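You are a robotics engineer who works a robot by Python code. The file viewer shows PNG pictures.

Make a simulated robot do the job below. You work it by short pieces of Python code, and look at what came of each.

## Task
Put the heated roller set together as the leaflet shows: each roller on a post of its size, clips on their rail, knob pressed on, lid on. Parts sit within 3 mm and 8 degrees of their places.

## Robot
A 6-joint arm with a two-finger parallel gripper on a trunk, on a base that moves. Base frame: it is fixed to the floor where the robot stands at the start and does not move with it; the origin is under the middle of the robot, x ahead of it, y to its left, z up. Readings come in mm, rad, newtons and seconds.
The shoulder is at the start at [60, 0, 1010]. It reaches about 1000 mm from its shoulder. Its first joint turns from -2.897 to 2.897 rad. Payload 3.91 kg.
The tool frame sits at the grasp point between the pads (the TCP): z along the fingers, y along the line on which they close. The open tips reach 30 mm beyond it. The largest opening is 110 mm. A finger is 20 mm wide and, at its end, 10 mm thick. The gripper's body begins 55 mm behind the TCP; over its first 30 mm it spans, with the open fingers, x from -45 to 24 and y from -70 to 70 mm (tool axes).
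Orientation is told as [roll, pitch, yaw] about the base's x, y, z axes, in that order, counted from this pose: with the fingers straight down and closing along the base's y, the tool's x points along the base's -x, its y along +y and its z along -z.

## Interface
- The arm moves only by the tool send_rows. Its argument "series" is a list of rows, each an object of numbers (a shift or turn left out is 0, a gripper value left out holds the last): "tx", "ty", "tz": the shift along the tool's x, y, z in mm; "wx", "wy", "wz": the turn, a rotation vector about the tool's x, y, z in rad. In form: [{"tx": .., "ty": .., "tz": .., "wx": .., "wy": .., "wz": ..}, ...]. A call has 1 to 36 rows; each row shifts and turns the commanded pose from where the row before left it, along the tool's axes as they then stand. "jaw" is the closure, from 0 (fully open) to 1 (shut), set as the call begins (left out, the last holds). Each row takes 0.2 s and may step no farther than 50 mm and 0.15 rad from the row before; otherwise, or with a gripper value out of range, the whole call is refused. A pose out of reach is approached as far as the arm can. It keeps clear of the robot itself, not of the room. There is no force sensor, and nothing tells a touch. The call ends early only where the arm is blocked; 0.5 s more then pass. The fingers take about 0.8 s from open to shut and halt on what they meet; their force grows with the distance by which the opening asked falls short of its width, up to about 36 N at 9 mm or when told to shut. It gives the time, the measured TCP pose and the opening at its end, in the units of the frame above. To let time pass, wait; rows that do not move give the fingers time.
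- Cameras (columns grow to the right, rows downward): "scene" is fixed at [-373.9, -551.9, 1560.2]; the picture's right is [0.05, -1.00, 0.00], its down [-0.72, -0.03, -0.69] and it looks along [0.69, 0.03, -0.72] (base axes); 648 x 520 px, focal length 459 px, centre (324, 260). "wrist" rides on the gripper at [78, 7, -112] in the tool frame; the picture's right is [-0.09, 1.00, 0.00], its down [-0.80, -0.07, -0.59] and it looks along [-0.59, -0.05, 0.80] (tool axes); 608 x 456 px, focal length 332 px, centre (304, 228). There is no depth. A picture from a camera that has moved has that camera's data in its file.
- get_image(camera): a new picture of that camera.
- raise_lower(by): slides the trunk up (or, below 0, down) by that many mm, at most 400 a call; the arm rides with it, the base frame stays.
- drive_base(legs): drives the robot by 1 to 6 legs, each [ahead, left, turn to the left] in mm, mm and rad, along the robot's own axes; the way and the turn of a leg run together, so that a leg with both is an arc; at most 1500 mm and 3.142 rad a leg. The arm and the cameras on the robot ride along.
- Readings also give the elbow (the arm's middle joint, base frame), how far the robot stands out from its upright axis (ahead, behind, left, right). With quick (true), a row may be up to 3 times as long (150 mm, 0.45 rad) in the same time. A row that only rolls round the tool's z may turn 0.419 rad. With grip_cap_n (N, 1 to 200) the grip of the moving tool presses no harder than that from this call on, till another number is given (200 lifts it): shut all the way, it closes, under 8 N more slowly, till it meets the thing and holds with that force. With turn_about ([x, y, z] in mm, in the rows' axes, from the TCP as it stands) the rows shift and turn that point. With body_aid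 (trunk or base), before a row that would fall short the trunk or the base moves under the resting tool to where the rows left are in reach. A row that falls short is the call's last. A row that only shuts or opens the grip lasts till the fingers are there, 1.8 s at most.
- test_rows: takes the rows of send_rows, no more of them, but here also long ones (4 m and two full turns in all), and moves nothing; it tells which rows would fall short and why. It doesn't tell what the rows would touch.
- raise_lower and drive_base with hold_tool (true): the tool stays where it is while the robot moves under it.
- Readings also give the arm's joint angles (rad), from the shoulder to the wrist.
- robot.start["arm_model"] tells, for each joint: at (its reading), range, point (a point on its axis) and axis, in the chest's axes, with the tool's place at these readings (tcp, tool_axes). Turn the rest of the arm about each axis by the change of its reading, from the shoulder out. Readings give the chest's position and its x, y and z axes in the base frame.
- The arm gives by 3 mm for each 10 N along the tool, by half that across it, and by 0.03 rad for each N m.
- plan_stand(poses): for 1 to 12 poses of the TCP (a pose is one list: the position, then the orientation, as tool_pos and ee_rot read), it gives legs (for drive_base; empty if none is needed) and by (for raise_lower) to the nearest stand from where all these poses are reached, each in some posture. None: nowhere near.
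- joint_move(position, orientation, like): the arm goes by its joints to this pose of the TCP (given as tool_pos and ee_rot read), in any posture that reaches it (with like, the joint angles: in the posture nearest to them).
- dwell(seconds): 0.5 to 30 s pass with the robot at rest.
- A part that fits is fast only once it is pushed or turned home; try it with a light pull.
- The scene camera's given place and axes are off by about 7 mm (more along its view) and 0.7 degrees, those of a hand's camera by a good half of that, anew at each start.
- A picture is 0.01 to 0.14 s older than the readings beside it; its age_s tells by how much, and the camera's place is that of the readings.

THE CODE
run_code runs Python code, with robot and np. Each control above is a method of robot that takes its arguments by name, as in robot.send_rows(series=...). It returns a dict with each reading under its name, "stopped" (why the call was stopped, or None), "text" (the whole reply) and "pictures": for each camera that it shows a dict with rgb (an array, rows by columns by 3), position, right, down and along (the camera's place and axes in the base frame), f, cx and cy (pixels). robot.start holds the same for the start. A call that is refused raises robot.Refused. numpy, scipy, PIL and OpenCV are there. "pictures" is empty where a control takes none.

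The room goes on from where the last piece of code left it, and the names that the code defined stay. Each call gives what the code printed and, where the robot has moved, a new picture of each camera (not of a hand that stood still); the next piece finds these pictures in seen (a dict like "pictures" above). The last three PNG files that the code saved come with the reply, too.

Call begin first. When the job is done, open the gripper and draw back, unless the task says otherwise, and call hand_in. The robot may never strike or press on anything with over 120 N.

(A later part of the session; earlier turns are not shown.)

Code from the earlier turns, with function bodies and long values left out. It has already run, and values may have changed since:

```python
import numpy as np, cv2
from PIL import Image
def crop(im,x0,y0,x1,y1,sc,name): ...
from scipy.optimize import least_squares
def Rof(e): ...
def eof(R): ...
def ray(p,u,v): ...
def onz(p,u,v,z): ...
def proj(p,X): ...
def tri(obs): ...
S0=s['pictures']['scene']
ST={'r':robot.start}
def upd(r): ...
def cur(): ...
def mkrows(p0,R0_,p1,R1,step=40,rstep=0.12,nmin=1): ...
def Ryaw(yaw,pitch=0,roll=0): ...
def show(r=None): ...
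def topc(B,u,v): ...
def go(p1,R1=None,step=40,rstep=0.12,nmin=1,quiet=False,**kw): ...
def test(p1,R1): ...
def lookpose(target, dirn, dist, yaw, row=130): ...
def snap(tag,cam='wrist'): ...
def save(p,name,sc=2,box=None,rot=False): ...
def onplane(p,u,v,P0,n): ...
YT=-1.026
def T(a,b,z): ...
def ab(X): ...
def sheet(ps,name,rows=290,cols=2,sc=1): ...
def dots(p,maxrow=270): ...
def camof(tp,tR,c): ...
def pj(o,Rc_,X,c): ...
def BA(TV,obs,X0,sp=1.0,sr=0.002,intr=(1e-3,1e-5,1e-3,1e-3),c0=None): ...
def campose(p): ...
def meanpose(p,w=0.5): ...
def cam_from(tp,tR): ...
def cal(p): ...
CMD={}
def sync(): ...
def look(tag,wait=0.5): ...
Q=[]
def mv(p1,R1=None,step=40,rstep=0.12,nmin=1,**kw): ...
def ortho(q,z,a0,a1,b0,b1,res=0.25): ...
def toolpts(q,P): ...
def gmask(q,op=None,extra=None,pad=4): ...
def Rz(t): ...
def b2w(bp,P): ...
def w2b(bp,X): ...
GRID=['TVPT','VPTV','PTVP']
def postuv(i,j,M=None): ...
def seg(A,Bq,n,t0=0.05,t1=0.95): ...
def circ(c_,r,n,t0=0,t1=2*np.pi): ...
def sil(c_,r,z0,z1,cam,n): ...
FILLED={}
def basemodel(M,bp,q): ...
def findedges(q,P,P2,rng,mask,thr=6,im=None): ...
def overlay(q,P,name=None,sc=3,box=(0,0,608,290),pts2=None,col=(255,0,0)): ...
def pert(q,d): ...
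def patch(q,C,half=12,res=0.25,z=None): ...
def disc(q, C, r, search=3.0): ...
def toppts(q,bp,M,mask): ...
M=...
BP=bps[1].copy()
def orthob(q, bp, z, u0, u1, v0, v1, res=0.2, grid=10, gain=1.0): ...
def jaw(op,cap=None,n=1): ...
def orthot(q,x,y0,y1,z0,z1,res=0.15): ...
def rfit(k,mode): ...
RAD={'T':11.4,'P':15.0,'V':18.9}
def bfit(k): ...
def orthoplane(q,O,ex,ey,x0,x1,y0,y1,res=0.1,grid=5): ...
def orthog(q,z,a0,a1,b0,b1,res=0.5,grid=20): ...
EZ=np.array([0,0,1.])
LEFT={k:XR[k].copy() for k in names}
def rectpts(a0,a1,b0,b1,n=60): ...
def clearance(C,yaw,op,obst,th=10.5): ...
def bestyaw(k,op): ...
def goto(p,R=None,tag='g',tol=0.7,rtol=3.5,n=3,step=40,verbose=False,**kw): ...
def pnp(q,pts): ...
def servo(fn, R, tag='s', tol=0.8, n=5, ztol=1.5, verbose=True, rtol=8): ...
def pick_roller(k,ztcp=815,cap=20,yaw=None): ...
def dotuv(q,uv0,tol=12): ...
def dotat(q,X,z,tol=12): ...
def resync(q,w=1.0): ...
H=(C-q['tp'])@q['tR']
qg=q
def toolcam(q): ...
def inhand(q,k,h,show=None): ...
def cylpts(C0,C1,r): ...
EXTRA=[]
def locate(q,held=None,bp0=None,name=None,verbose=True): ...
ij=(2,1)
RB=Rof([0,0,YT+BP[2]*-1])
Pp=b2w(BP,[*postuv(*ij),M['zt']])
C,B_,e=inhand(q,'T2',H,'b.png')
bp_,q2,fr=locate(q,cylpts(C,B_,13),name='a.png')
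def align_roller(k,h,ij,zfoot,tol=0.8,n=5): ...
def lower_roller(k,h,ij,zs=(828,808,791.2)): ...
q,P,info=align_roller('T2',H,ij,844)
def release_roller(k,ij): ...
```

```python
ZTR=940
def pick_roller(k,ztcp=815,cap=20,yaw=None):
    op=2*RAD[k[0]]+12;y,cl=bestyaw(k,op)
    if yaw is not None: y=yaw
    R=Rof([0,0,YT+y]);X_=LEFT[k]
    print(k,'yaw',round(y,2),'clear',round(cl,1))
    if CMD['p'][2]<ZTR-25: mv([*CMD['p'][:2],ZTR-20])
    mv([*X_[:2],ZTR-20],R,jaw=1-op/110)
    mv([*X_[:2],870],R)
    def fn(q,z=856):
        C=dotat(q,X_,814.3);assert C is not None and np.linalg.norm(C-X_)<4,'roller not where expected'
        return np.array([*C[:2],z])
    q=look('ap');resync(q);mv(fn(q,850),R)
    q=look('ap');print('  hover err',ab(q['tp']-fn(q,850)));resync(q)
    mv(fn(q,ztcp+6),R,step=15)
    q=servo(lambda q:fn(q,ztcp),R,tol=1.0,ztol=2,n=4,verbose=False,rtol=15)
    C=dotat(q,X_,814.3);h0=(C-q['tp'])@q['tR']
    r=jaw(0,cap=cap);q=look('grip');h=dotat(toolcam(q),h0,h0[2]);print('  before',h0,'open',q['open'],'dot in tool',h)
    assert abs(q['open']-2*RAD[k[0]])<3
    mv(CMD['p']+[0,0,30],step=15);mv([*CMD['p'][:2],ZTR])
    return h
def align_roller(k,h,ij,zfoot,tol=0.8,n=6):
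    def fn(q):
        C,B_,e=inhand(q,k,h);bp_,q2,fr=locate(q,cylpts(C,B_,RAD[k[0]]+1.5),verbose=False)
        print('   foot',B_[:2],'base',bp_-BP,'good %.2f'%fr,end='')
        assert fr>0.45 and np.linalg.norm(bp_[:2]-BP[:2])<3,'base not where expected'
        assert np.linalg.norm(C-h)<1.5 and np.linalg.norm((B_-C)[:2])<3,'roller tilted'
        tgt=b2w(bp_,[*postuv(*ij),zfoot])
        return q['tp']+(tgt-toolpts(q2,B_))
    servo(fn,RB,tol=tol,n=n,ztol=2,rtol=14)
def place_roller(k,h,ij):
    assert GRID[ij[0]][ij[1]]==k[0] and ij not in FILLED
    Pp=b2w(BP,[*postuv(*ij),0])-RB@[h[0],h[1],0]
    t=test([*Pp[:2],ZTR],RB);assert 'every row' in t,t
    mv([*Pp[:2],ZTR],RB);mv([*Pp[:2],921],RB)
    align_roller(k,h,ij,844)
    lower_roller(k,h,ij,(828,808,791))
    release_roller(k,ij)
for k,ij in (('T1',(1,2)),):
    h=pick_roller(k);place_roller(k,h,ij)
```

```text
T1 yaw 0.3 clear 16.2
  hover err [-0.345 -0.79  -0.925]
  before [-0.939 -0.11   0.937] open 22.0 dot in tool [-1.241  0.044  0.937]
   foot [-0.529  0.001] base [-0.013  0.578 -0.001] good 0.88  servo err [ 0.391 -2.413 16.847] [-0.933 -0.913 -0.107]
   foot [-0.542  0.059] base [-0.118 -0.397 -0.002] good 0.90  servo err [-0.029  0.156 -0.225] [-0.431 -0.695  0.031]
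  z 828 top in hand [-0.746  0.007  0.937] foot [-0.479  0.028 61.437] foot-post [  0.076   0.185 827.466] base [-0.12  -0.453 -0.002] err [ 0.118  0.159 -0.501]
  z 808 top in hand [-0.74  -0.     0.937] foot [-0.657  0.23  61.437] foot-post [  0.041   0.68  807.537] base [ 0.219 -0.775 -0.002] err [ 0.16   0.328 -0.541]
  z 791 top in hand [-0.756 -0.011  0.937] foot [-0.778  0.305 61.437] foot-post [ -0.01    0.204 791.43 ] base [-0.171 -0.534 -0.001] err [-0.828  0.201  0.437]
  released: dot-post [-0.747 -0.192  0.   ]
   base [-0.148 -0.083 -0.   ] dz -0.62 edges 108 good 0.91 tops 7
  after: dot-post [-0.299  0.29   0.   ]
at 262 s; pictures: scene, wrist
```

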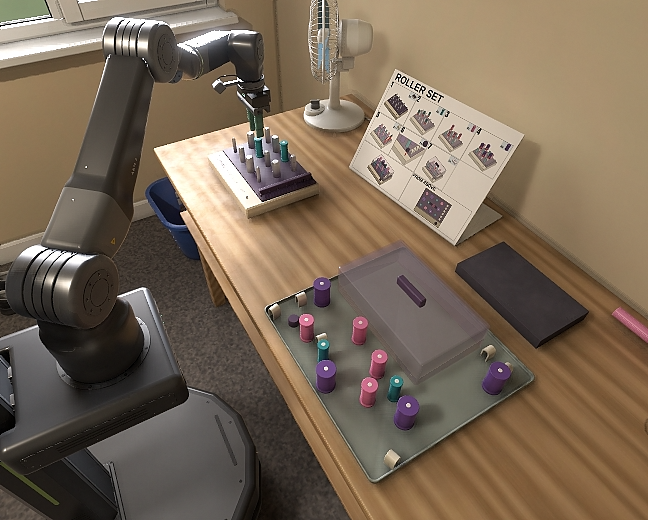

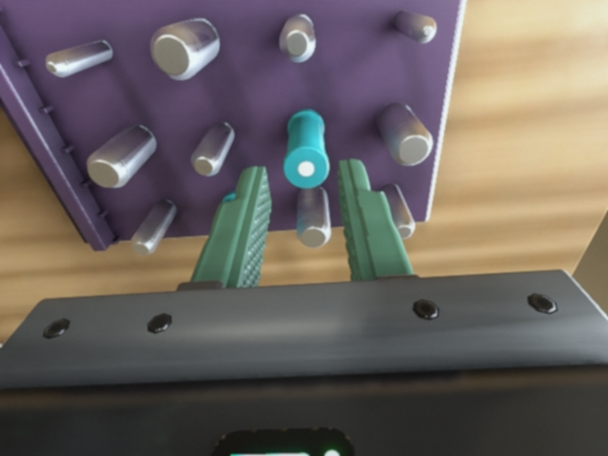

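```python
for k,ij in (('T3',(0,3)),('T4',(0,0))):
    h=pick_roller(k);place_roller(k,h,ij)
```

```text
T3 yaw 0.6 clear 16.2
  hover err [ 0.427  0.568 -0.575]
  before [ 0.2   -0.025  1.932] open 22.1 dot in tool [-0.213 -0.133  1.932]
   foot [0.629 0.047] base [-0.589  0.491  0.002] good 0.93  servo err [-1.894 -1.46  15.45 ] [-2.475 -1.017 -1.974]
   foot [0.619 0.072] base [-0.412 -0.788  0.003] good 0.92  servo err [ 1.26  -0.442  0.013] [-2.33  -1.099 -3.314]
   foot [0.642 0.012] base [-0.543 -0.597 -0.   ] good 0.92  servo err [-0.16   0.496 -0.393] [-1.424 -2.684 -0.283]
  z 828 top in hand [ 0.313 -0.099  1.932] foot [ 0.837 -0.106 62.432] foot-post [  0.399  -0.164 827.75 ] base [-0.911  0.004  0.002] err [0.352 0.704 0.176]
  z 808 top in hand [ 0.341 -0.073  1.932] foot [ 0.658  0.111 62.432] foot-post [  0.385  -0.232 808.706] base [-1.042 -0.569  0.001] err [ 0.045 -0.758  0.321]
  z 791 top in hand [ 0.34  -0.109  1.932] foot [ 0.472  0.165 62.432] foot-post [  0.505   0.216 791.463] base [-0.562  0.172  0.001] err [ 0.89   0.768 -0.143]
  released: dot-post [-0.645 -0.209  0.   ]
   base [-0.743 -0.293  0.   ] dz -0.38 edges 100 good 0.88 tops 5
  after: dot-post [ 0.049 -0.335  0.   ]
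T4 yaw -1.2 clear 10.3
  hover err [-0.468  0.476 -2.415]
  before [-0.726 -0.015  1.815] open 21.9 dot in tool [0.065 0.091 1.815]
   foot [-0.479  0.551] base [ 0.657 -0.073  0.   ] good 0.79  servo err [ 1.766 -0.362 17.293] [ 0.001 -2.727  1.226]
   foot [-0.436  0.487] base [0.305 0.114 0.002] good 0.81  servo err [-0.672 -0.152 -0.527] [ 0.124 -4.02  -0.429]
  z 828 top in hand [-0.285  0.099  1.815] foot [ 0.124  0.331 62.315] foot-post [ -0.348   0.255 827.454] base [-0.042  0.439  0.   ] err [-0.911  1.482  0.063]
  z 808 top in hand [-0.301  0.073  1.815] foot [ 0.415  0.336 62.315] foot-post [ -0.201  -0.127 807.592] base [ 0.272  0.081 -0.001] err [0.129 0.14  0.075]
  z 791 top in hand [-0.336  0.098  1.815] foot [ 0.164  0.519 62.315] foot-post [ -0.071  -0.103 791.805] base [ 0.084 -0.074  0.001] err [-0.514 -0.38   1.198]
  released: dot-post [-0.667 -0.13   0.   ]
   base [-0.391 -0.846 -0.001] dz 0.54 edges 91 good 0.82 tops 4
  after: dot-post [-0.139  0.224  0.   ]
at 325 s; pictures: scene, wrist
```

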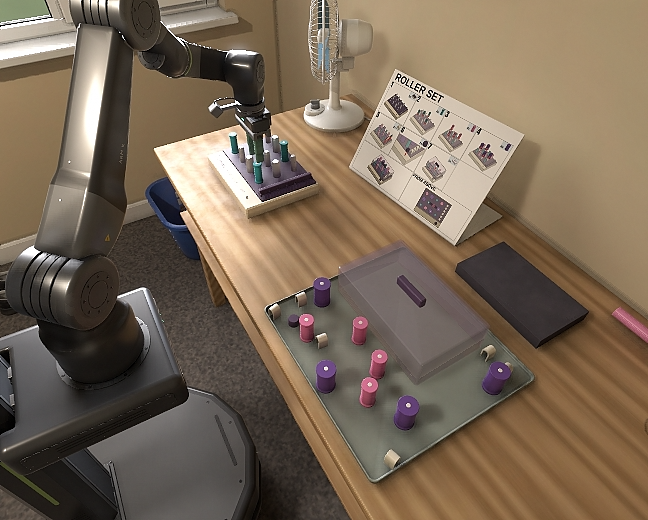

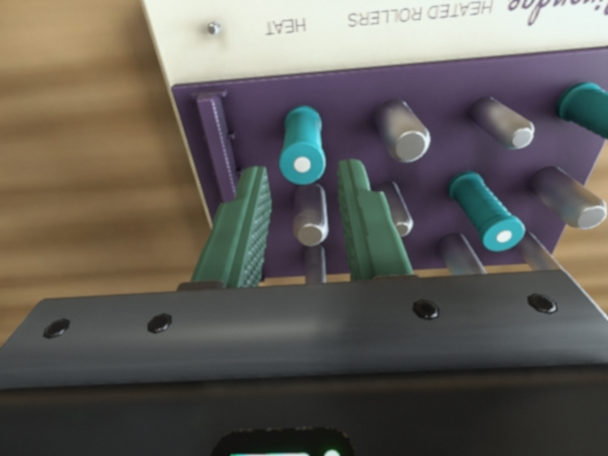

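```python
mv([*CMD['p'][:2],ZTR]);mv(T(200,560,ZTR),Rof([0,0,YT]))
for ij in ((2,3),(2,2),(1,3)):
    Pp=b2w(BP,[*postuv(*ij),ZTR]);print(ij,test(Pp,RB))
print(ST['r']['robot x, y, heading'],ab([*ST['r']['robot x, y, heading'][:2],0]))
for z in (650,700,730): print(z,ab(onz(S0,181,212,z)),ab(onz(S0,300,445,z)))
print(ab(onz(S0,155,148,750)),ab(onz(S0,352,518,750)))
```

```text
(2, 3) would fall short: row 4 (row 4: joint 3 at its end (1 is at the shoulder); short by 26.0 mm and 0.0 rad; no clear posture reaches the last pose from here; it does with the base 71.0 mm ahead and 71.0 to the left; it does with the tool turned by [-0.122, -0.506, 0.0] rad about the base axes; with body_aid the robot looks for a place from which the rows are in reach)
(2, 2) every row is in reach
(1, 3) every row is in reach
[47.7, -77.1, -1.028] [ 0.838 90.659  0.   ]
650 [551.613 409.9   650.   ] [-260.945  411.716  650.   ]
700 [488.034 402.667 700.   ] [-279.888  404.384  700.   ]
730 [449.886 398.327 730.   ] [-291.254  399.984  730.   ]
[774.551 413.43  750.   ] [-442.278  417.897  750.   ]
at 327 s; pictures: scene, wrist
```

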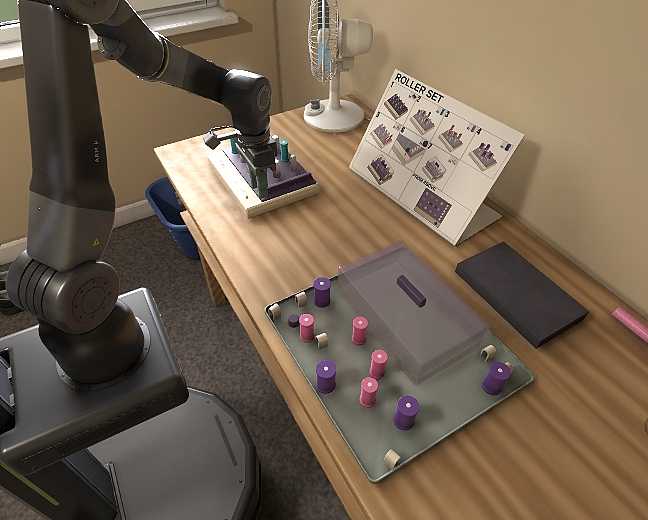

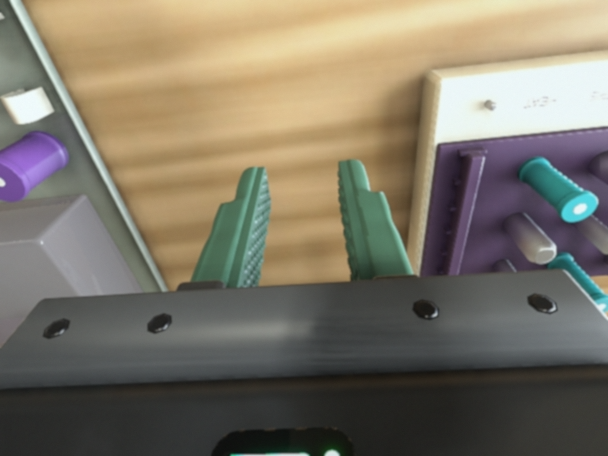

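```python
r=upd(robot.drive_base(legs=[[0,110,0]]));print(r['text'])
sync();print(ab(CMD['p']),eof(CMD['R']))
q=Q[-1];locate(q)
for k,ij in (('P1',(2,3)),):
    h=pick_roller(k);place_roller(k,h,ij)
```

```text
time: 328.6
tool_pos: [554.3, -318.3, 938.5]
ee_rot: [0.003, 0.001, -1.028]
opening: 30.6
joint angles: [-0.602, 0.569, 0.0, 1.639, 0.003, 0.93, 0.595]
elbow: [344.4, -151.4, 1396.5]
trunk travel left (down, up): [-425.0, 115.0]
robot x, y, heading: [136.4, -20.8, -1.033]
stands out: [518.0, 280.0, 312.0, 280.0]
chest position: [142.6, -22.1, 1010.1]
chest axes: [[0.5132, -0.8582, -0.0008], [0.8582, 0.5132, -0.001], [0.0012, -0.0002, 1.0]]
[309.415 559.951 938.872] [ 0.004  0.001 -1.027]
   base [ 1.045 -0.709  0.003] dz -0.09 edges 107 good 0.74 tops 2
P1 yaw 0.0 clear 54.9
  hover err [-0.305  0.486 -0.948]
  before [-0.962 -0.28   1.395] open 29.0 dot in tool [-1.525  0.212  1.395]
   foot [-0.972 -0.175] base [ 0.083 -0.577 -0.001] good 0.97  servo err [-0.111 -0.125 14.595] [-2.287  1.107 -1.577]
   foot [-0.947 -0.217] base [-0.573 -0.101 -0.001] good 0.95  servo err [ 0.695 -0.802 -0.206] [-2.647  1.745 -1.653]
   foot [-0.952 -0.217] base [-0.266 -0.475 -0.001] good 0.89  servo err [0.216 0.597 0.285] [-2.252  1.961 -1.138]
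  z 828 top in hand [-1.055  0.006  1.395] foot [-0.973 -0.15  61.895] foot-post [  0.519  -0.031 828.546] base [-1.488  0.789 -0.002] err [-0.683  1.089  0.932]
  z 808 top in hand [-1.081 -0.051  1.395] foot [-1.378  0.062 61.895] foot-post [ -0.083   0.104 808.675] base [-0.224  0.273 -0.   ] err [ 0.807 -0.682  1.308]
  z 791 top in hand [-1.084 -0.063  1.395] foot [-1.545  0.133 61.895] foot-post [ -0.02    0.329 791.079] base [-0.701 -0.009 -0.002] err [-0.835 -0.374 -0.398]
  released: dot-post [-0.366  0.477  0.   ]
   base [-0.8   -0.247 -0.001] dz 0.07 edges 52 good 0.89 tops 3
  after: dot-post [-0.213  0.158  0.   ]
at 357 s; pictures: scene, wrist
```

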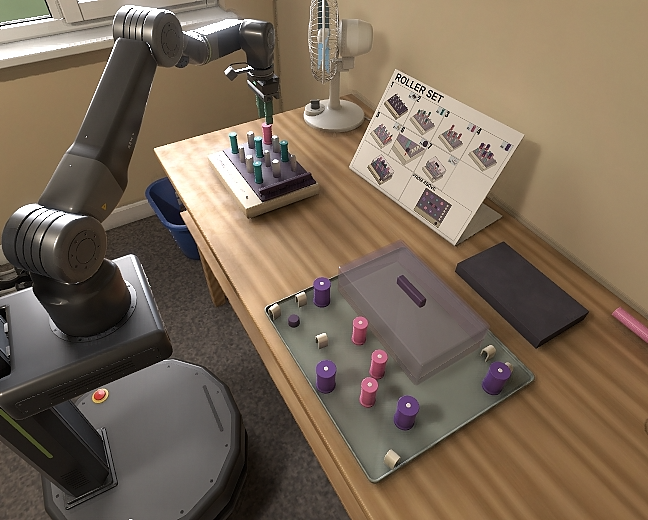

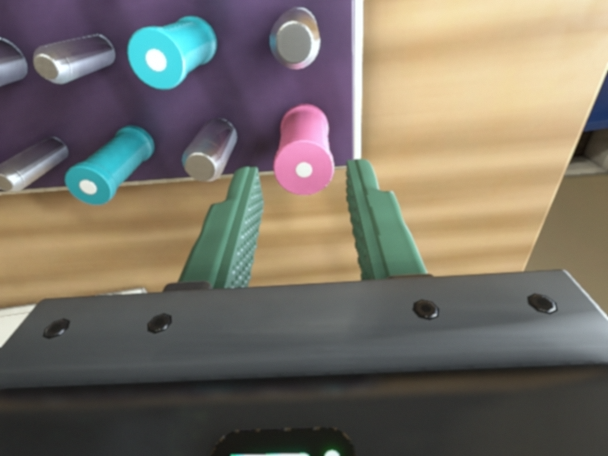

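```python
for k,ij in (('P2',(2,0)),('P3',(1,1)),('P4',(0,2))):
    h=pick_roller(k);place_roller(k,h,ij)
```

```text
P2 yaw 0.0 clear 20.3
  hover err [0.595 0.813 1.201]
  before [-0.131 -0.244  0.905] open 29.5 dot in tool [-0.458  0.223  0.905]
   foot [-0.524  0.163] base [ 0.69 -0.76  0.  ] good 0.88  servo err [ 1.015  0.216 15.734] [-0.372 -0.151 -0.303]
   foot [-0.519  0.175] base [ 0.334 -1.256 -0.001] good 0.88  servo err [ 1.054 -0.943 -0.462] [ 1.106 -0.479 -0.789]
   foot [-0.504  0.161] base [ 0.442 -0.3   -0.   ] good 0.89  servo err [-0.316  0.392  0.331] [ 0.249  0.013 -0.061]
  z 828 top in hand [-0.005  0.054  0.905] foot [-0.528  0.192 61.405] foot-post [ -0.284   0.42  827.553] base [ 0.714 -0.232  0.001] err [-0.483  0.194 -0.021]
  z 808 top in hand [-0.027  0.016  0.905] foot [-0.626  0.309 61.405] foot-post [  0.011   0.465 808.08 ] base [-0.726 -0.347  0.001] err [-1.657 -0.056 -0.153]
  z 791 top in hand [-0.068  0.01   0.905] foot [-0.762  0.319 61.405] foot-post [ -0.338   0.681 790.458] base [ 0.092 -0.27  -0.001] err [0.461 0.554 0.482]
  released: dot-post [-0.485 -0.033  0.   ]
   base [ 0.153 -0.485  0.001] dz -0.01 edges 44 good 0.88 tops 3
  after: dot-post [ 0.284 -0.095  0.   ]
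P3 yaw 0.0 clear 24.4
  hover err [ 0.536  0.302 -0.374]
  before [ 0.233 -0.823 -0.172] open 28.9 dot in tool [ 0.413  0.251 -0.172]
   foot [ 0.31  -0.333] base [-0.234 -0.895 -0.001] good 0.83  servo err [-0.281 -1.054 16.776] [-1.297 -7.275  3.252]
   foot [ 0.322 -0.328] base [ 0.653 -0.41  -0.002] good 0.85  servo err [ 0.184 -0.688 -0.569] [-3.552 -0.143  3.841]
  z 828 top in hand [ 0.753  0.038 -0.172] foot [ 0.287 -0.286 60.328] foot-post [  0.193  -0.319 826.56 ] base [ 0.044 -1.119 -0.002] err [-0.527 -1.117 -1.531]
  z 808 top in hand [ 0.761  0.042 -0.172] foot [ 0.251 -0.204 60.328] foot-post [ -0.187   0.483 808.743] base [-0.998 -0.112  0.   ] err [-1.361  1.404  1.635]
  z 791 top in hand [ 0.732  0.045 -0.172] foot [ 0.056 -0.052 60.328] foot-post [ -0.325   0.768 790.972] base [-0.019 -0.168 -0.002] err [0.408 0.245 0.029]
  released: dot-post [-0.943  0.815  0.   ]
   base [-0.613 -0.806 -0.001] dz 0.51 edges 55 good 0.79 tops 4
  after: dot-post [-0.252  0.639  0.   ]
P4 yaw 0.0 clear 24.8
  hover err [-0.471 -0.396 -0.15 ]
  before [ 0.696 -0.495 -0.136] open 29.3 dot in tool [ 0.12   0.344 -0.136]
   foot [ 0.019 -0.003] base [0.463 0.05  0.   ] good 0.91  servo err [ 1.636 -3.765 17.081] [-1.754  1.149  3.336]
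   foot [-0.01  -0.042] base [ 0.278 -0.521 -0.001] good 0.97  servo err [-0.958 -0.177 -0.124] [-1.787  1.765  3.692]
   foot [-0.028  0.009] base [ 0.34   0.385 -0.001] good 0.96  servo err [ 0.74   0.856 -0.117] [-1.269  1.979  3.758]
   foot [-0.012 -0.003] base [ 0.23   0.177 -0.001] good 0.96  servo err [ 0.051 -0.604  0.717] [-1.588  1.758  4.177]
  z 828 top in hand [ 0.155  0.097 -0.136] foot [-0.007  0.022 60.364] foot-post [ -0.019   0.291 827.59 ] base [-0.515 -0.077 -0.001] err [-0.699  0.163 -0.034]
  z 808 top in hand [ 0.261  0.063 -0.136] foot [-0.078  0.089 60.364] foot-post [ -0.278  -0.247 807.299] base [-0.51   0.167 -0.   ] err [-0.426 -0.227 -1.711]
  z 791 top in hand [ 0.297  0.028 -0.136] foot [-0.229  0.15  60.364] foot-post [  0.061   0.529 791.702] base [-0.623 -0.423  0.001] err [-0.117 -0.173  1.08 ]
  released: dot-post [-0.911  0.483  0.   ]
   base [-0.72   0.317 -0.001] dz 1.27 edges 91 good 1.00 tops 2
  after: dot-post [-0.024  0.724  0.   ]
at 444 s; pictures: scene, wrist
```

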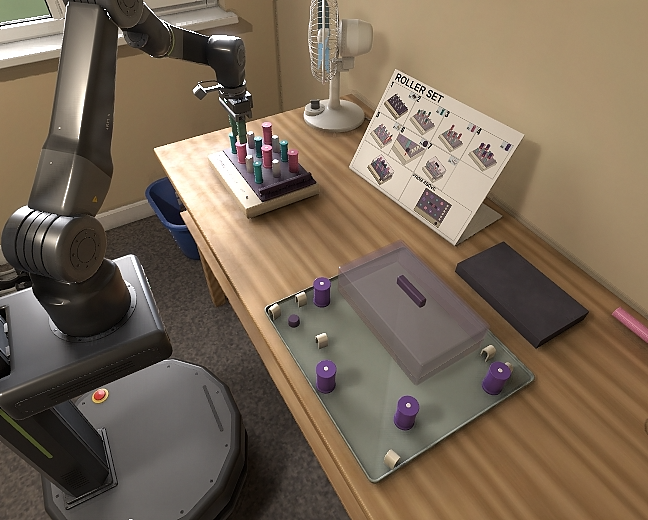

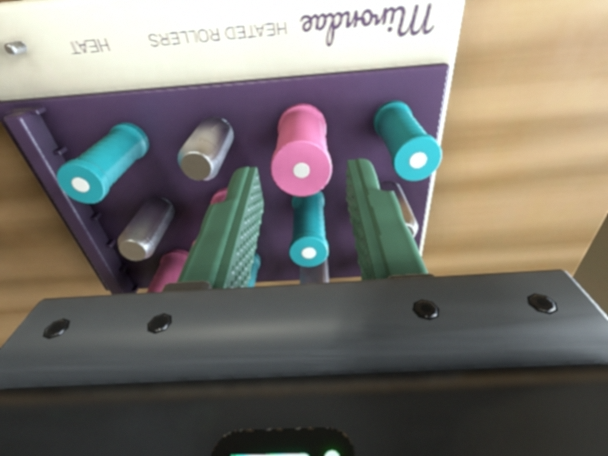

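```python
def locate(q,held=None,bp0=None,name=None,verbose=True):
    bp=(BP if bp0 is None else bp0).copy()
    ex=[] if held is None else [toolpts(q,held)]
    m0=gmask(q,extra=ex,pad=3)
    for (i,j),k in FILLED.items():
        ex.append(b2w(bp,cylpts([*postuv(i,j),791],[*postuv(i,j),852],RAD[k[0]]+1)))
    ex+=[b2w(bp,E) for E in EXTRA]
    m=gmask(q,extra=ex,pad=3);x=np.r_[bp,0,0,0]
    def qq(x): return pert(q,np.r_[0,0,x[3],x[4],x[5],0])
    Db=[];Du=[]
    for ij in FILLED:
        c_=DOT.get(ij,np.array([*postuv(*ij),851.0]));uv=proj(q,b2w(bp,c_))
        if not(12<uv[0]<596 and 12<uv[1]<275) or m0[int(uv[1])-7:int(uv[1])+8,int(uv[0])-7:int(uv[0])+8].any(): continue
        g=dotuv(q,uv,8)
        if g is not None: Db.append(c_);Du.append(g)
    Db=np.array(Db).reshape(-1,3);Du=np.array(Du).reshape(-1,2)
    for rng in (4,2):
        P,P2,lab=basemodel(M,x[:3],qq(x));tg,n,ok=findedges(qq(x),P,P2,rng,m,thr=12);ok&=lab!='top'
        Pb=w2b(x[:3],P);sg=np.where(lab=='sil',2.0,0.8);tp_=toppts(qq(x),x[:3],M,m)
        Cb=np.c_[(tp_[:,1]-1.5)*M['pu'],(tp_[:,0]-1)*M['pv'],np.full(len(tp_),M['zt'])]
        def res(y):
            q3=qq(y)
            return np.r_[(((proj(q3,b2w(y[:3],Pb))-tg)*n).sum(1)/sg)[ok],((proj(q3,b2w(y[:3],Cb))-tp_[:,2:4])/0.3).ravel(),((proj(q3,b2w(y[:3],Db))-Du)/DSIG).ravel(),(y[:2]-bp[:2])/3,(y[2]-bp[2])/0.005,y[3]/0.4,y[4:]/0.0008]
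        so=least_squares(res,x,loss='soft_l1',x_scale='jac');x=so.x
    uv=proj(qq(x),P)
    vis=(~m[np.clip(uv[:,1].astype(int),0,455),np.clip(uv[:,0].astype(int),0,607)])&(np.abs(uv-[304,145])<[300,141]).all(1)&(lab!='top')
    e=np.abs(so.fun[:ok.sum()]*sg[ok]);frac=(e<1).sum()/max(vis.sum(),1)
    if verbose: print('   base',x[:3]-BP,'dz %.2f'%x[3],'edges',ok.sum(),'good %.2f'%frac,'tops',len(tp_),'dots',len(Db))
    if name: overlay(qq(x),b2w(x[:3],Pb)[vis],name,2)
    return x[:3],qq(x),frac
DOT={};DSIG=0.7
locate(Q[-1])
h=pick_roller('V1');q=look('v');print(inhand(q,'V1',h))
place_roller('V1',h,(2,2))
```

```text
base [-0.727  0.32  -0.001] dz 1.18 edges 91 good 1.00 tops 2 dots 4
V1 yaw 0.0 clear 38.5
  hover err [ 0.219 -0.12  -0.627]
  before [0.354 0.641 0.337] open 37.0 dot in tool [-0.324  0.077  0.337]
(array([-0.381,  0.145,  0.337]), array([-0.528,  0.201, 60.837]), np.float64(0.15735651009709406))
   foot [-0.337  0.405] base [-0.587 -0.385 -0.004] good 0.90  servo err [ 1.13  -1.706 17.108] [2.489 0.3   6.961]
   foot [-0.38   0.484] base [-1.017 -0.101 -0.003] good 0.87  servo err [-0.504  0.29  -0.292] [3.572 0.833 6.672]
  z 828 top in hand [-0.345  0.125  0.337] foot [-0.599  0.579 60.837] foot-post [  0.497   0.44  827.802] base [-0.279  0.288 -0.001] err [ 1.103  0.545 -0.479]
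  z 808 top in hand [-0.325  0.117  0.337] foot [-1.327  0.616 60.837] foot-post [  1.122   0.442 806.487] base [-0.915 -0.615 -0.001] err [ 0.338 -1.346 -1.216]
  z 791 top in hand [-0.292  0.133  0.337] foot [-2.951  0.875 60.837] foot-post [  0.67    2.115 791.31 ] base [-0.89  -0.867 -0.002] err [ 0.008 -0.127  0.6  ]
  released: dot-post [0.63  0.384 0.   ]
   base [-1.441  0.332 -0.003] dz -0.36 edges 27 good 0.87 tops 2 dots 5
  after: dot-post [0.4   0.973 0.   ]
at 471 s; pictures: scene, wrist
```

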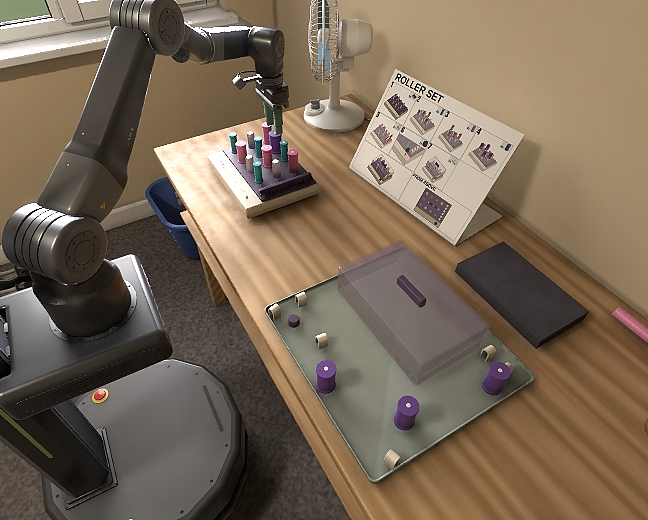

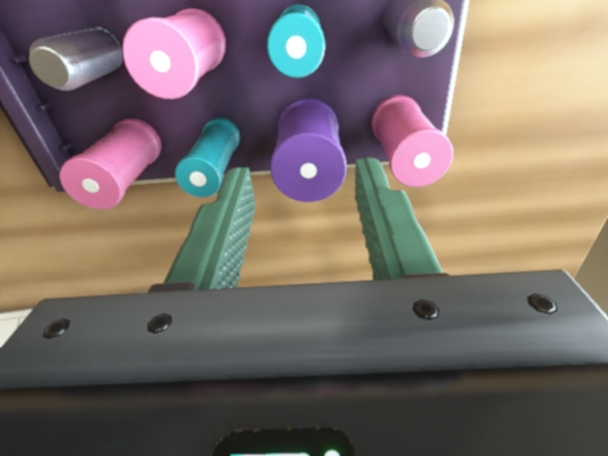

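```python
for k,ij in (('V2',(1,3)),('V3',(1,0))):
    h=pick_roller(k);place_roller(k,h,ij)
```

```text
V2 yaw 0.0 clear 106.7
  hover err [-0.049 -0.411  0.984]
  before [-0.433 -0.518  0.784] open 37.1 dot in tool [0.11  0.294 0.784]
   foot [-0.153 -0.008] base [-0.614  0.984 -0.001] good 1.00  servo err [ 1.029 -0.29  16.296] [ 1.968 -0.802 -3.665]
   foot [-0.239  0.048] base [-0.847 -0.241  0.001] good 1.00  servo err [ 0.535  0.616 -0.532] [ 0.858 -0.557 -3.318]
   foot [-0.194 -0.004] base [-1.488  0.054  0.002] good 1.00  servo err [-0.847 -0.408  0.067] [ 1.805 -1.481 -3.616]
   foot [-0.161 -0.042] base [-1.301 -0.234  0.002] good 1.00  servo err [ 0.05   0.557 -0.208] [ 0.379 -1.562 -4.26 ]
  z 828 top in hand [0.058 0.213 0.784] foot [-0.233  0.108 61.284] foot-post [  0.419   0.688 828.186] base [-0.754 -0.651 -0.002] err [ 0.688 -0.025  0.129]
  z 808 top in hand [0.11  0.221 0.784] foot [-0.515  0.266 61.284] foot-post [  0.739   0.084 808.181] base [-0.198 -0.677  0.   ] err [ 0.983 -0.223  0.719]
  z 791 top in hand [0.074 0.238 0.784] foot [-1.247  0.428 61.284] foot-post [  0.746   1.19  791.534] base [-1.088 -0.191 -0.001] err [-0.436  0.557  0.356]
  released: dot-post [0.451 0.023 0.   ]
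   base [-0.909  0.181 -0.   ] dz -0.10 edges 33 good 0.94 tops 1 dots 7
  after: dot-post [ 0.265 -0.128  0.   ]
V3 yaw 0.0 clear 42.6
  hover err [ 0.49   0.219 -0.384]
  before [-0.117 -0.31   1.47 ] open 37.1 dot in tool [0.114 0.179 1.47 ]
   foot [0.175 0.231] base [ 0.608 -0.946 -0.001] good 0.96  servo err [-0.95   2.062 15.599] [-0.537  0.032 -2.596]
   foot [0.087 0.282] base [-0.652 -0.294 -0.002] good 0.83  servo err [ 1.05  -0.733 -0.258] [-0.634 -1.452 -2.335]
   foot [0.127 0.254] base [ 0.039  0.077 -0.001] good 0.86  servo err [-0.422  0.169 -0.195] [-0.965 -0.603 -2.868]
  z 828 top in hand [0.21  0.144 1.47 ] foot [-0.011  0.401 61.97 ] foot-post [  0.129   0.673 827.941] base [ 0.483 -0.912 -0.002] err [ 0.197 -0.287 -0.215]
  z 808 top in hand [0.224 0.15  1.47 ] foot [ 0.069  0.193 61.97 ] foot-post [  0.171   0.855 807.291] base [ 0.079 -0.512 -0.001] err [-0.002  1.273  0.007]
  z 791 top in hand [0.189 0.14  1.47 ] foot [-1.265 -0.746 61.97 ] foot-post [ -1.183   2.32  790.108] base [-0.168 -0.743  0.001] err [-0.601  0.502 -1.703]
  released: dot-post [-0.621  0.32   0.   ]
   base [ 0.036 -0.424 -0.001] dz -0.82 edges 20 good 0.83 tops 1 dots 6
  after: dot-post [0.044 0.547 0.   ]
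at 533 s; pictures: scene, wrist
```

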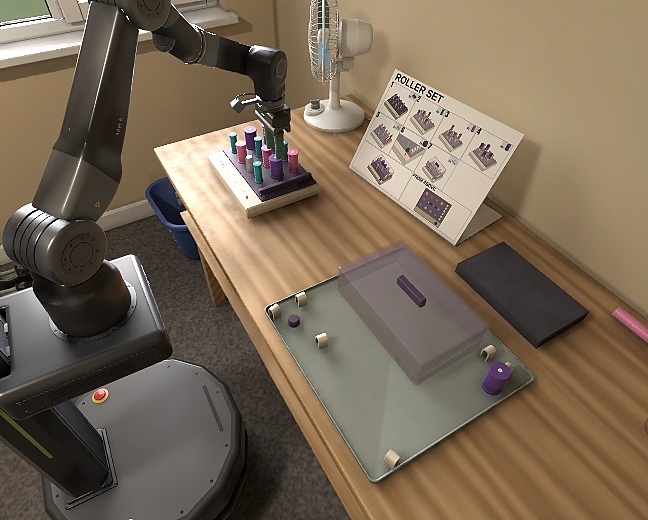

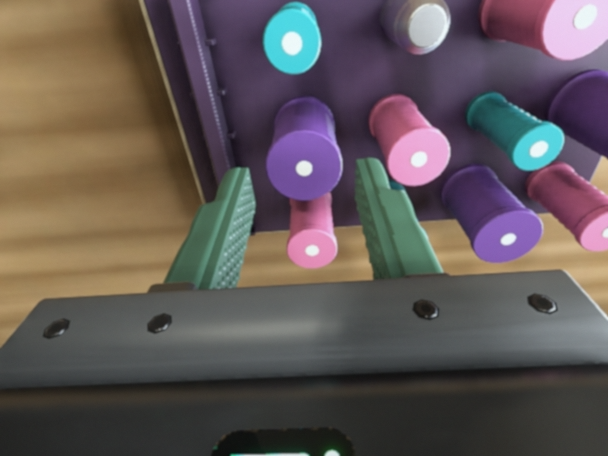

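```python
mv([*CMD['p'][:2],ZTR]);mv(T(200,560,ZTR),Rof([0,0,YT]))
r=upd(robot.drive_base(legs=[[0,-130,0]]));print(r['robot x, y, heading'],r['stopped'])
sync()
print(test([*LEFT['V4'][:2],ZTR],Rof([0,0,YT])))
h=pick_roller('V4');place_roller('V4',h,(0,1))
```

```text
[27.1, -85.9, -1.032] None
every row is in reach
V4 yaw 0.0 clear 37.1
  hover err [ 0.711  1.471 -2.146]
  before [-0.119 -0.213 -1.01 ] open 37.3 dot in tool [ 0.539  0.25  -1.01 ]
   foot [0.279 0.253] base [ 0.533  0.191 -0.   ] good 1.00  servo err [ 0.655 -0.225 16.323] [-0.279  3.485 -2.064]
   foot [0.46  0.119] base [ 0.087 -0.523  0.   ] good 1.00  servo err [-0.79  -0.604  0.2  ] [ 0.762  2.979 -2.642]
   foot [0.489 0.166] base [ 0.739 -0.253 -0.   ] good 1.00  servo err [0.076 0.323 0.046] [ 0.492  3.902 -2.302]
  z 828 top in hand [ 0.422  0.183 -1.01 ] foot [ 0.338  0.235 59.49 ] foot-post [  0.05   -0.012 827.956] base [-0.089  0.205 -0.   ] err [-0.866  0.31   0.045]
  z 808 top in hand [ 0.446  0.179 -1.01 ] foot [ 0.123  0.382 59.49 ] foot-post [  0.463   0.803 807.261] base [-0.13  -1.016  0.   ] err [ 0.119 -0.576 -1.25 ]
  z 791 top in hand [ 0.449  0.192 -1.01 ] foot [-0.352  0.564 59.49 ] foot-post [  0.421   1.021 792.123] base [-0.602 -0.849  0.001] err [-0.491  0.509  1.672]
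  released: dot-post [-0.417  1.772  0.   ]
   base [ 0.041  0.208 -0.   ] dz -0.39 edges 78 good 1.00 tops 0 dots 6
  after: dot-post [0.127 0.445 0.   ]
at 567 s; pictures: scene, wrist
```

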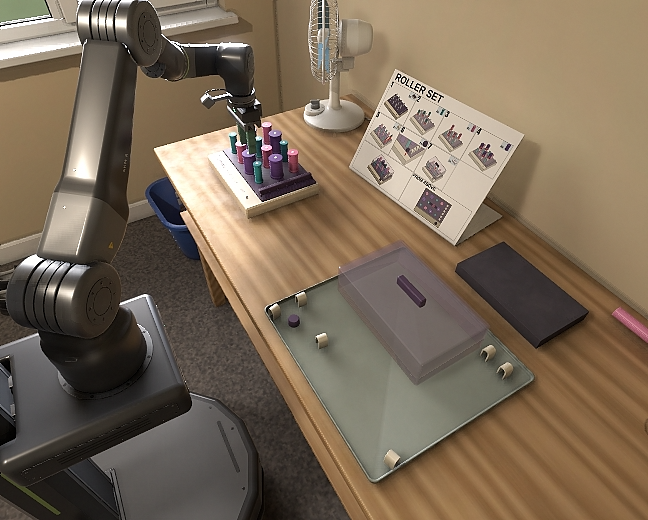

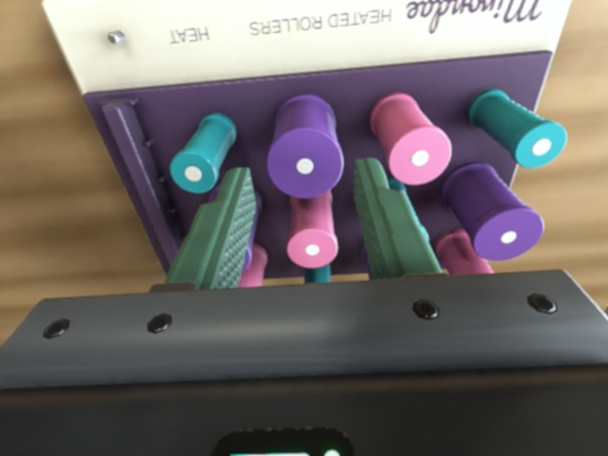

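```python
mv([*CMD['p'][:2],ZTR]);jaw(110)
n3=len(Q)
views=[(470,640,985,0,0),(470,680,985,-0.8,0),(420,680,985,1.2,0),(400,680,950,0,0),(330,600,930,0,0),(330,570,930,-1.57,0),(280,600,930,0.7,0),(280,670,930,1.57,0)]
for i,(a,b,z,y,pi_) in enumerate(views):
    P=T(a,b,z);R=Rof([0,pi_,YT+y]);t=test(P,R)
    if 'every row' not in t: print(i,t);continue
    mv(P,R);q=look('rv%d'%i)
RV=Q[n3:]
views=[(260,650,870,1.57,-0.45),(260,570,865,1.57,-0.45),(260,520,900,0.7,-0.2),(330,520,860,0,-0.4),(330,560,860,0,0)]
n4=len(Q)
for i,(a,b,z,y,pi_) in enumerate(views):
    P=T(a,b,z);R=Rof([0,pi_,YT+y]);t=test(P,R)
    if 'every row' not in t: print(i,t);continue
    if i==3: jaw(60)
    if i==4: jaw(40)
    mv(P,R);q=look('sv%d'%i)
SV=Q[n4:]
sheet(RV,'a.png');sheet(SV,'b.png')
```

```text
at 605 s; pictures: scene, wrist, a.png, b.png
```

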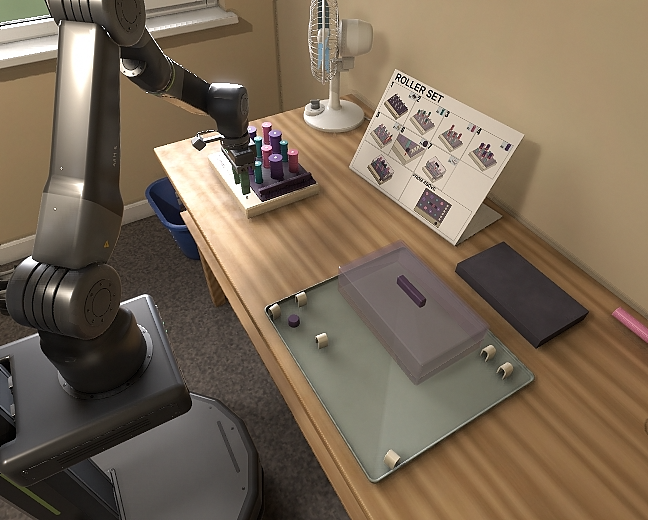

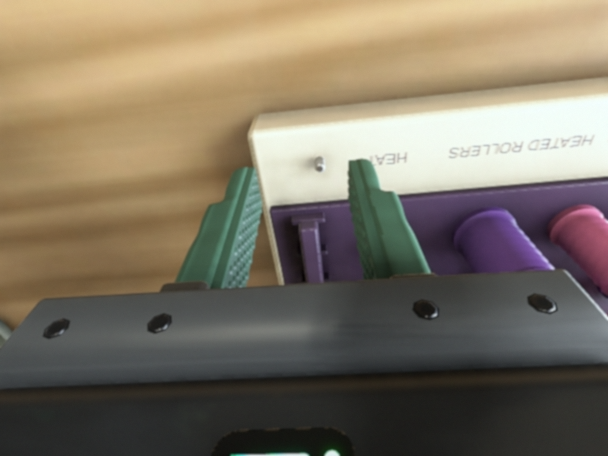

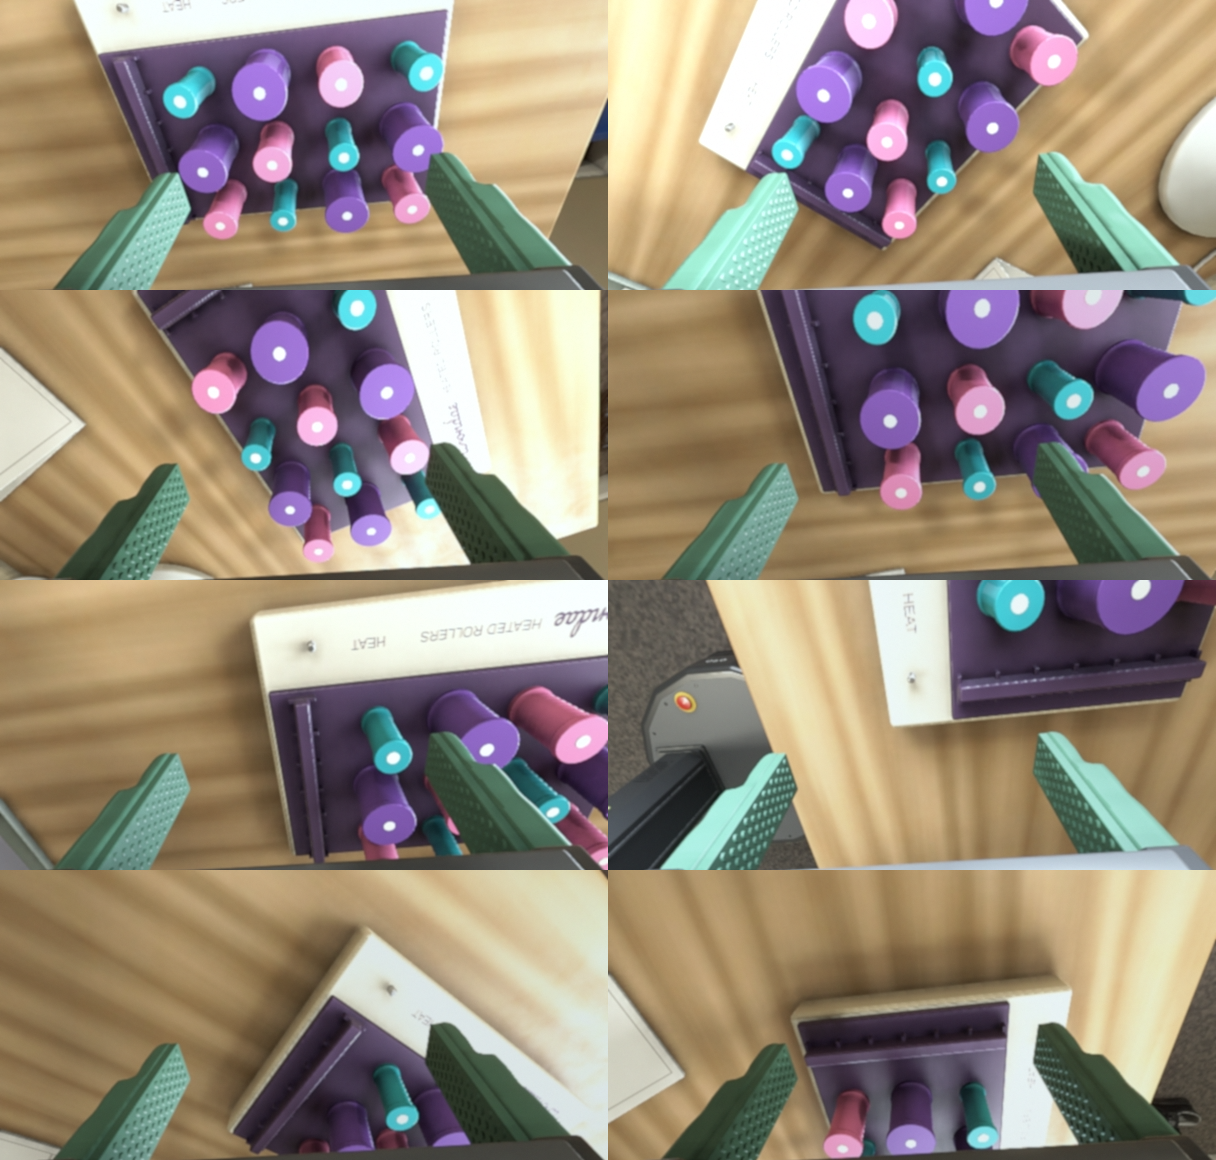

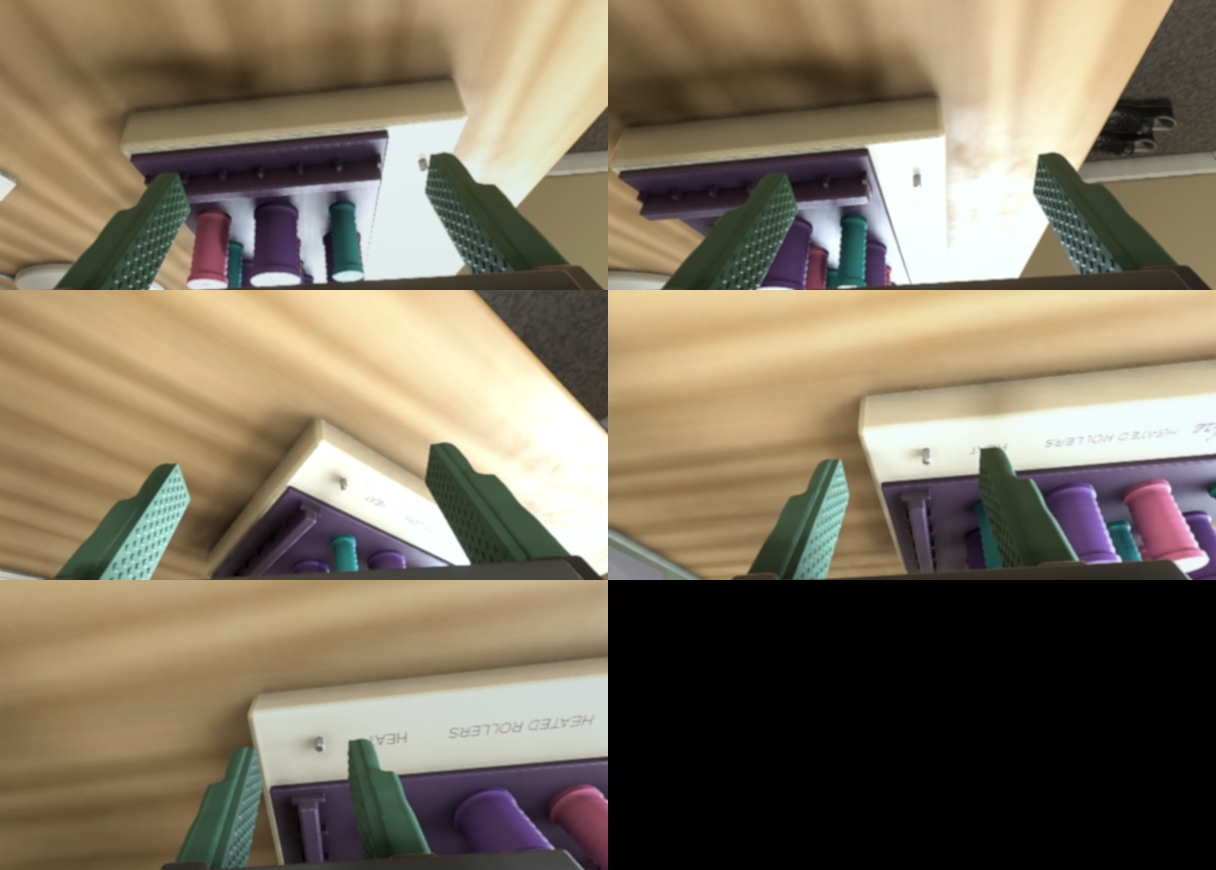

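```python
mv(CMD['p']+[0,0,70]);
LOC={}
for q in RV+SV:
    print(q['tag'],end='');LOC[q['tag']]=locate(q)
def baseview(bp_,q2):
    # camera expressed against the nominal base pose BP
    c_=dict(q2);o=b2w(BP,w2b(bp_,q2['position']))
    for k in('right','down','along'): c_[k]=b2w(BP,w2b(bp_,q2['position']+q2[k]))-o
    c_['position']=o;return c_
NB={t:baseview(*LOC[t][:2]) for t in LOC}
for ij in sorted(FILLED):
    c_=b2w(BP,[*postuv(*ij),851.]);o=[]
    for q in RV:
        uv=proj(q,c_)
        if not(12<uv[0]<596 and 12<uv[1]<275): continue
        g=dotuv(q,uv,6)
        if g is not None:o.append((NB[q['tag']],*g))
    X_,e=tri(o);DOT[ij]=w2b(BP,X_);print(ij,FILLED[ij],DOT[ij]-[*postuv(*ij),0],len(o),np.std(e).round(2))
DSIG=0.3
U=b2w(BP,[1,0,0])-b2w(BP,[0,0,0]);V=b2w(BP,[0,1,0])-b2w(BP,[0,0,0])
O=b2w(BP,[-131.3,-110.3,785])
ims=[orthoplane(NB['sv0'],O,V,EZ,-10,10,-8,20,0.08),orthoplane(NB['sv1'],O,V,EZ,-10,10,-8,20,0.08),orthoplane(NB['sv3'],O,U,EZ,-10,10,-8,20,0.08),orthoplane(NB['sv4'],O,U,EZ,-10,10,-8,20,0.08)]
ims2=[orthoplane(NB[t],O+[0,0,9],U,V,-10,10,-14,14,0.08) for t in('rv4','rv5','sv4','rv0')]
Image.fromarray(np.vstack([np.hstack(ims),np.hstack(ims2)])).save('a.png')
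O=b2w(BP,[-144.3,0,791])
Image.fromarray(np.clip(np.vstack([orthoplane(NB[t],O,V,EZ,-90,90,-15,35,0.15) for t in('sv0','sv1','rv7')])*1.7,0,255).astype(np.uint8)).save('b.png')
O=b2w(BP,[-139.3,-79,791])
Image.fromarray(np.clip(np.hstack([orthoplane(NB[t],O,U,EZ,-20,20,-15,35,0.1) for t in('sv3','sv4','rv4')])*1.7,0,255).astype(np.uint8)).save('c.png')
```

```text
rv0   base [-0.753 -0.237 -0.001] dz -0.15 edges 76 good 1.00 tops 0 dots 10
rv1   base [-0.927  0.824 -0.   ] dz 0.20 edges 76 good 1.00 tops 0 dots 9
rv2   base [-0.339  0.333  0.   ] dz -0.05 edges 45 good 0.98 tops 0 dots 10
rv3   base [ 0.375 -0.536 -0.   ] dz -0.31 edges 29 good 1.00 tops 0 dots 9
rv4   base [-0.128 -1.443  0.001] dz -1.41 edges 85 good 1.00 tops 0 dots 3
rv5   base [-0.246  0.553  0.001] dz 0.00 edges 55 good 1.00 tops 0 dots 1
rv6   base [ 0.342 -1.77  -0.001] dz -1.72 edges 50 good 0.66 tops 0 dots 1
rv7   base [ 1.288 -0.288 -0.   ] dz -0.05 edges 42 good 1.00 tops 0 dots 0
sv0   base [ 1.759 -0.881 -0.005] dz 0.09 edges 34 good 0.58 tops 0 dots 0
sv1   base [ 3.094  0.177 -0.001] dz -0.08 edges 66 good 0.89 tops 0 dots 0
sv2   base [-2.047 -3.909  0.005] dz -6.20 edges 49 good 0.96 tops 0 dots 0
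sv3   base [  3.026 -12.692   0.003] dz -12.07 edges 69 good 1.00 tops 0 dots 0
sv4   base [ 1.621 -2.918  0.002] dz -5.25 edges 51 good 1.00 tops 0 dots 0
(0, 0) T4 [ -0.432  -0.301 851.368] 8 0.5
(0, 1) V4 [  0.038   0.007 851.488] 5 0.29
(0, 2) P4 [ 30.537  20.271 815.6  ] 1 0.0
(0, 3) T3 [  0.313  -0.555 852.154] 2 0.11
(1, 0) V3 [ -0.201   0.478 851.529] 6 0.14
(1, 1) P3 [ -0.15    0.209 851.725] 4 0.17
(1, 2) T1 [ -0.114  -0.066 851.468] 5 0.24
(1, 3) V2 [ -0.105  -0.278 852.144] 3 0.11
(2, 0) P2 [ -0.104  -0.191 851.494] 4 0.13
(2, 1) T2 [  0.237   0.637 851.601] 4 0.1
(2, 2) V1 [  0.463   0.57  851.942] 3 0.11
(2, 3) P1 [ -0.019  -0.204 852.017] 4 0.15
at 606 s; pictures: scene, wrist, a.png, b.png, c.png
```

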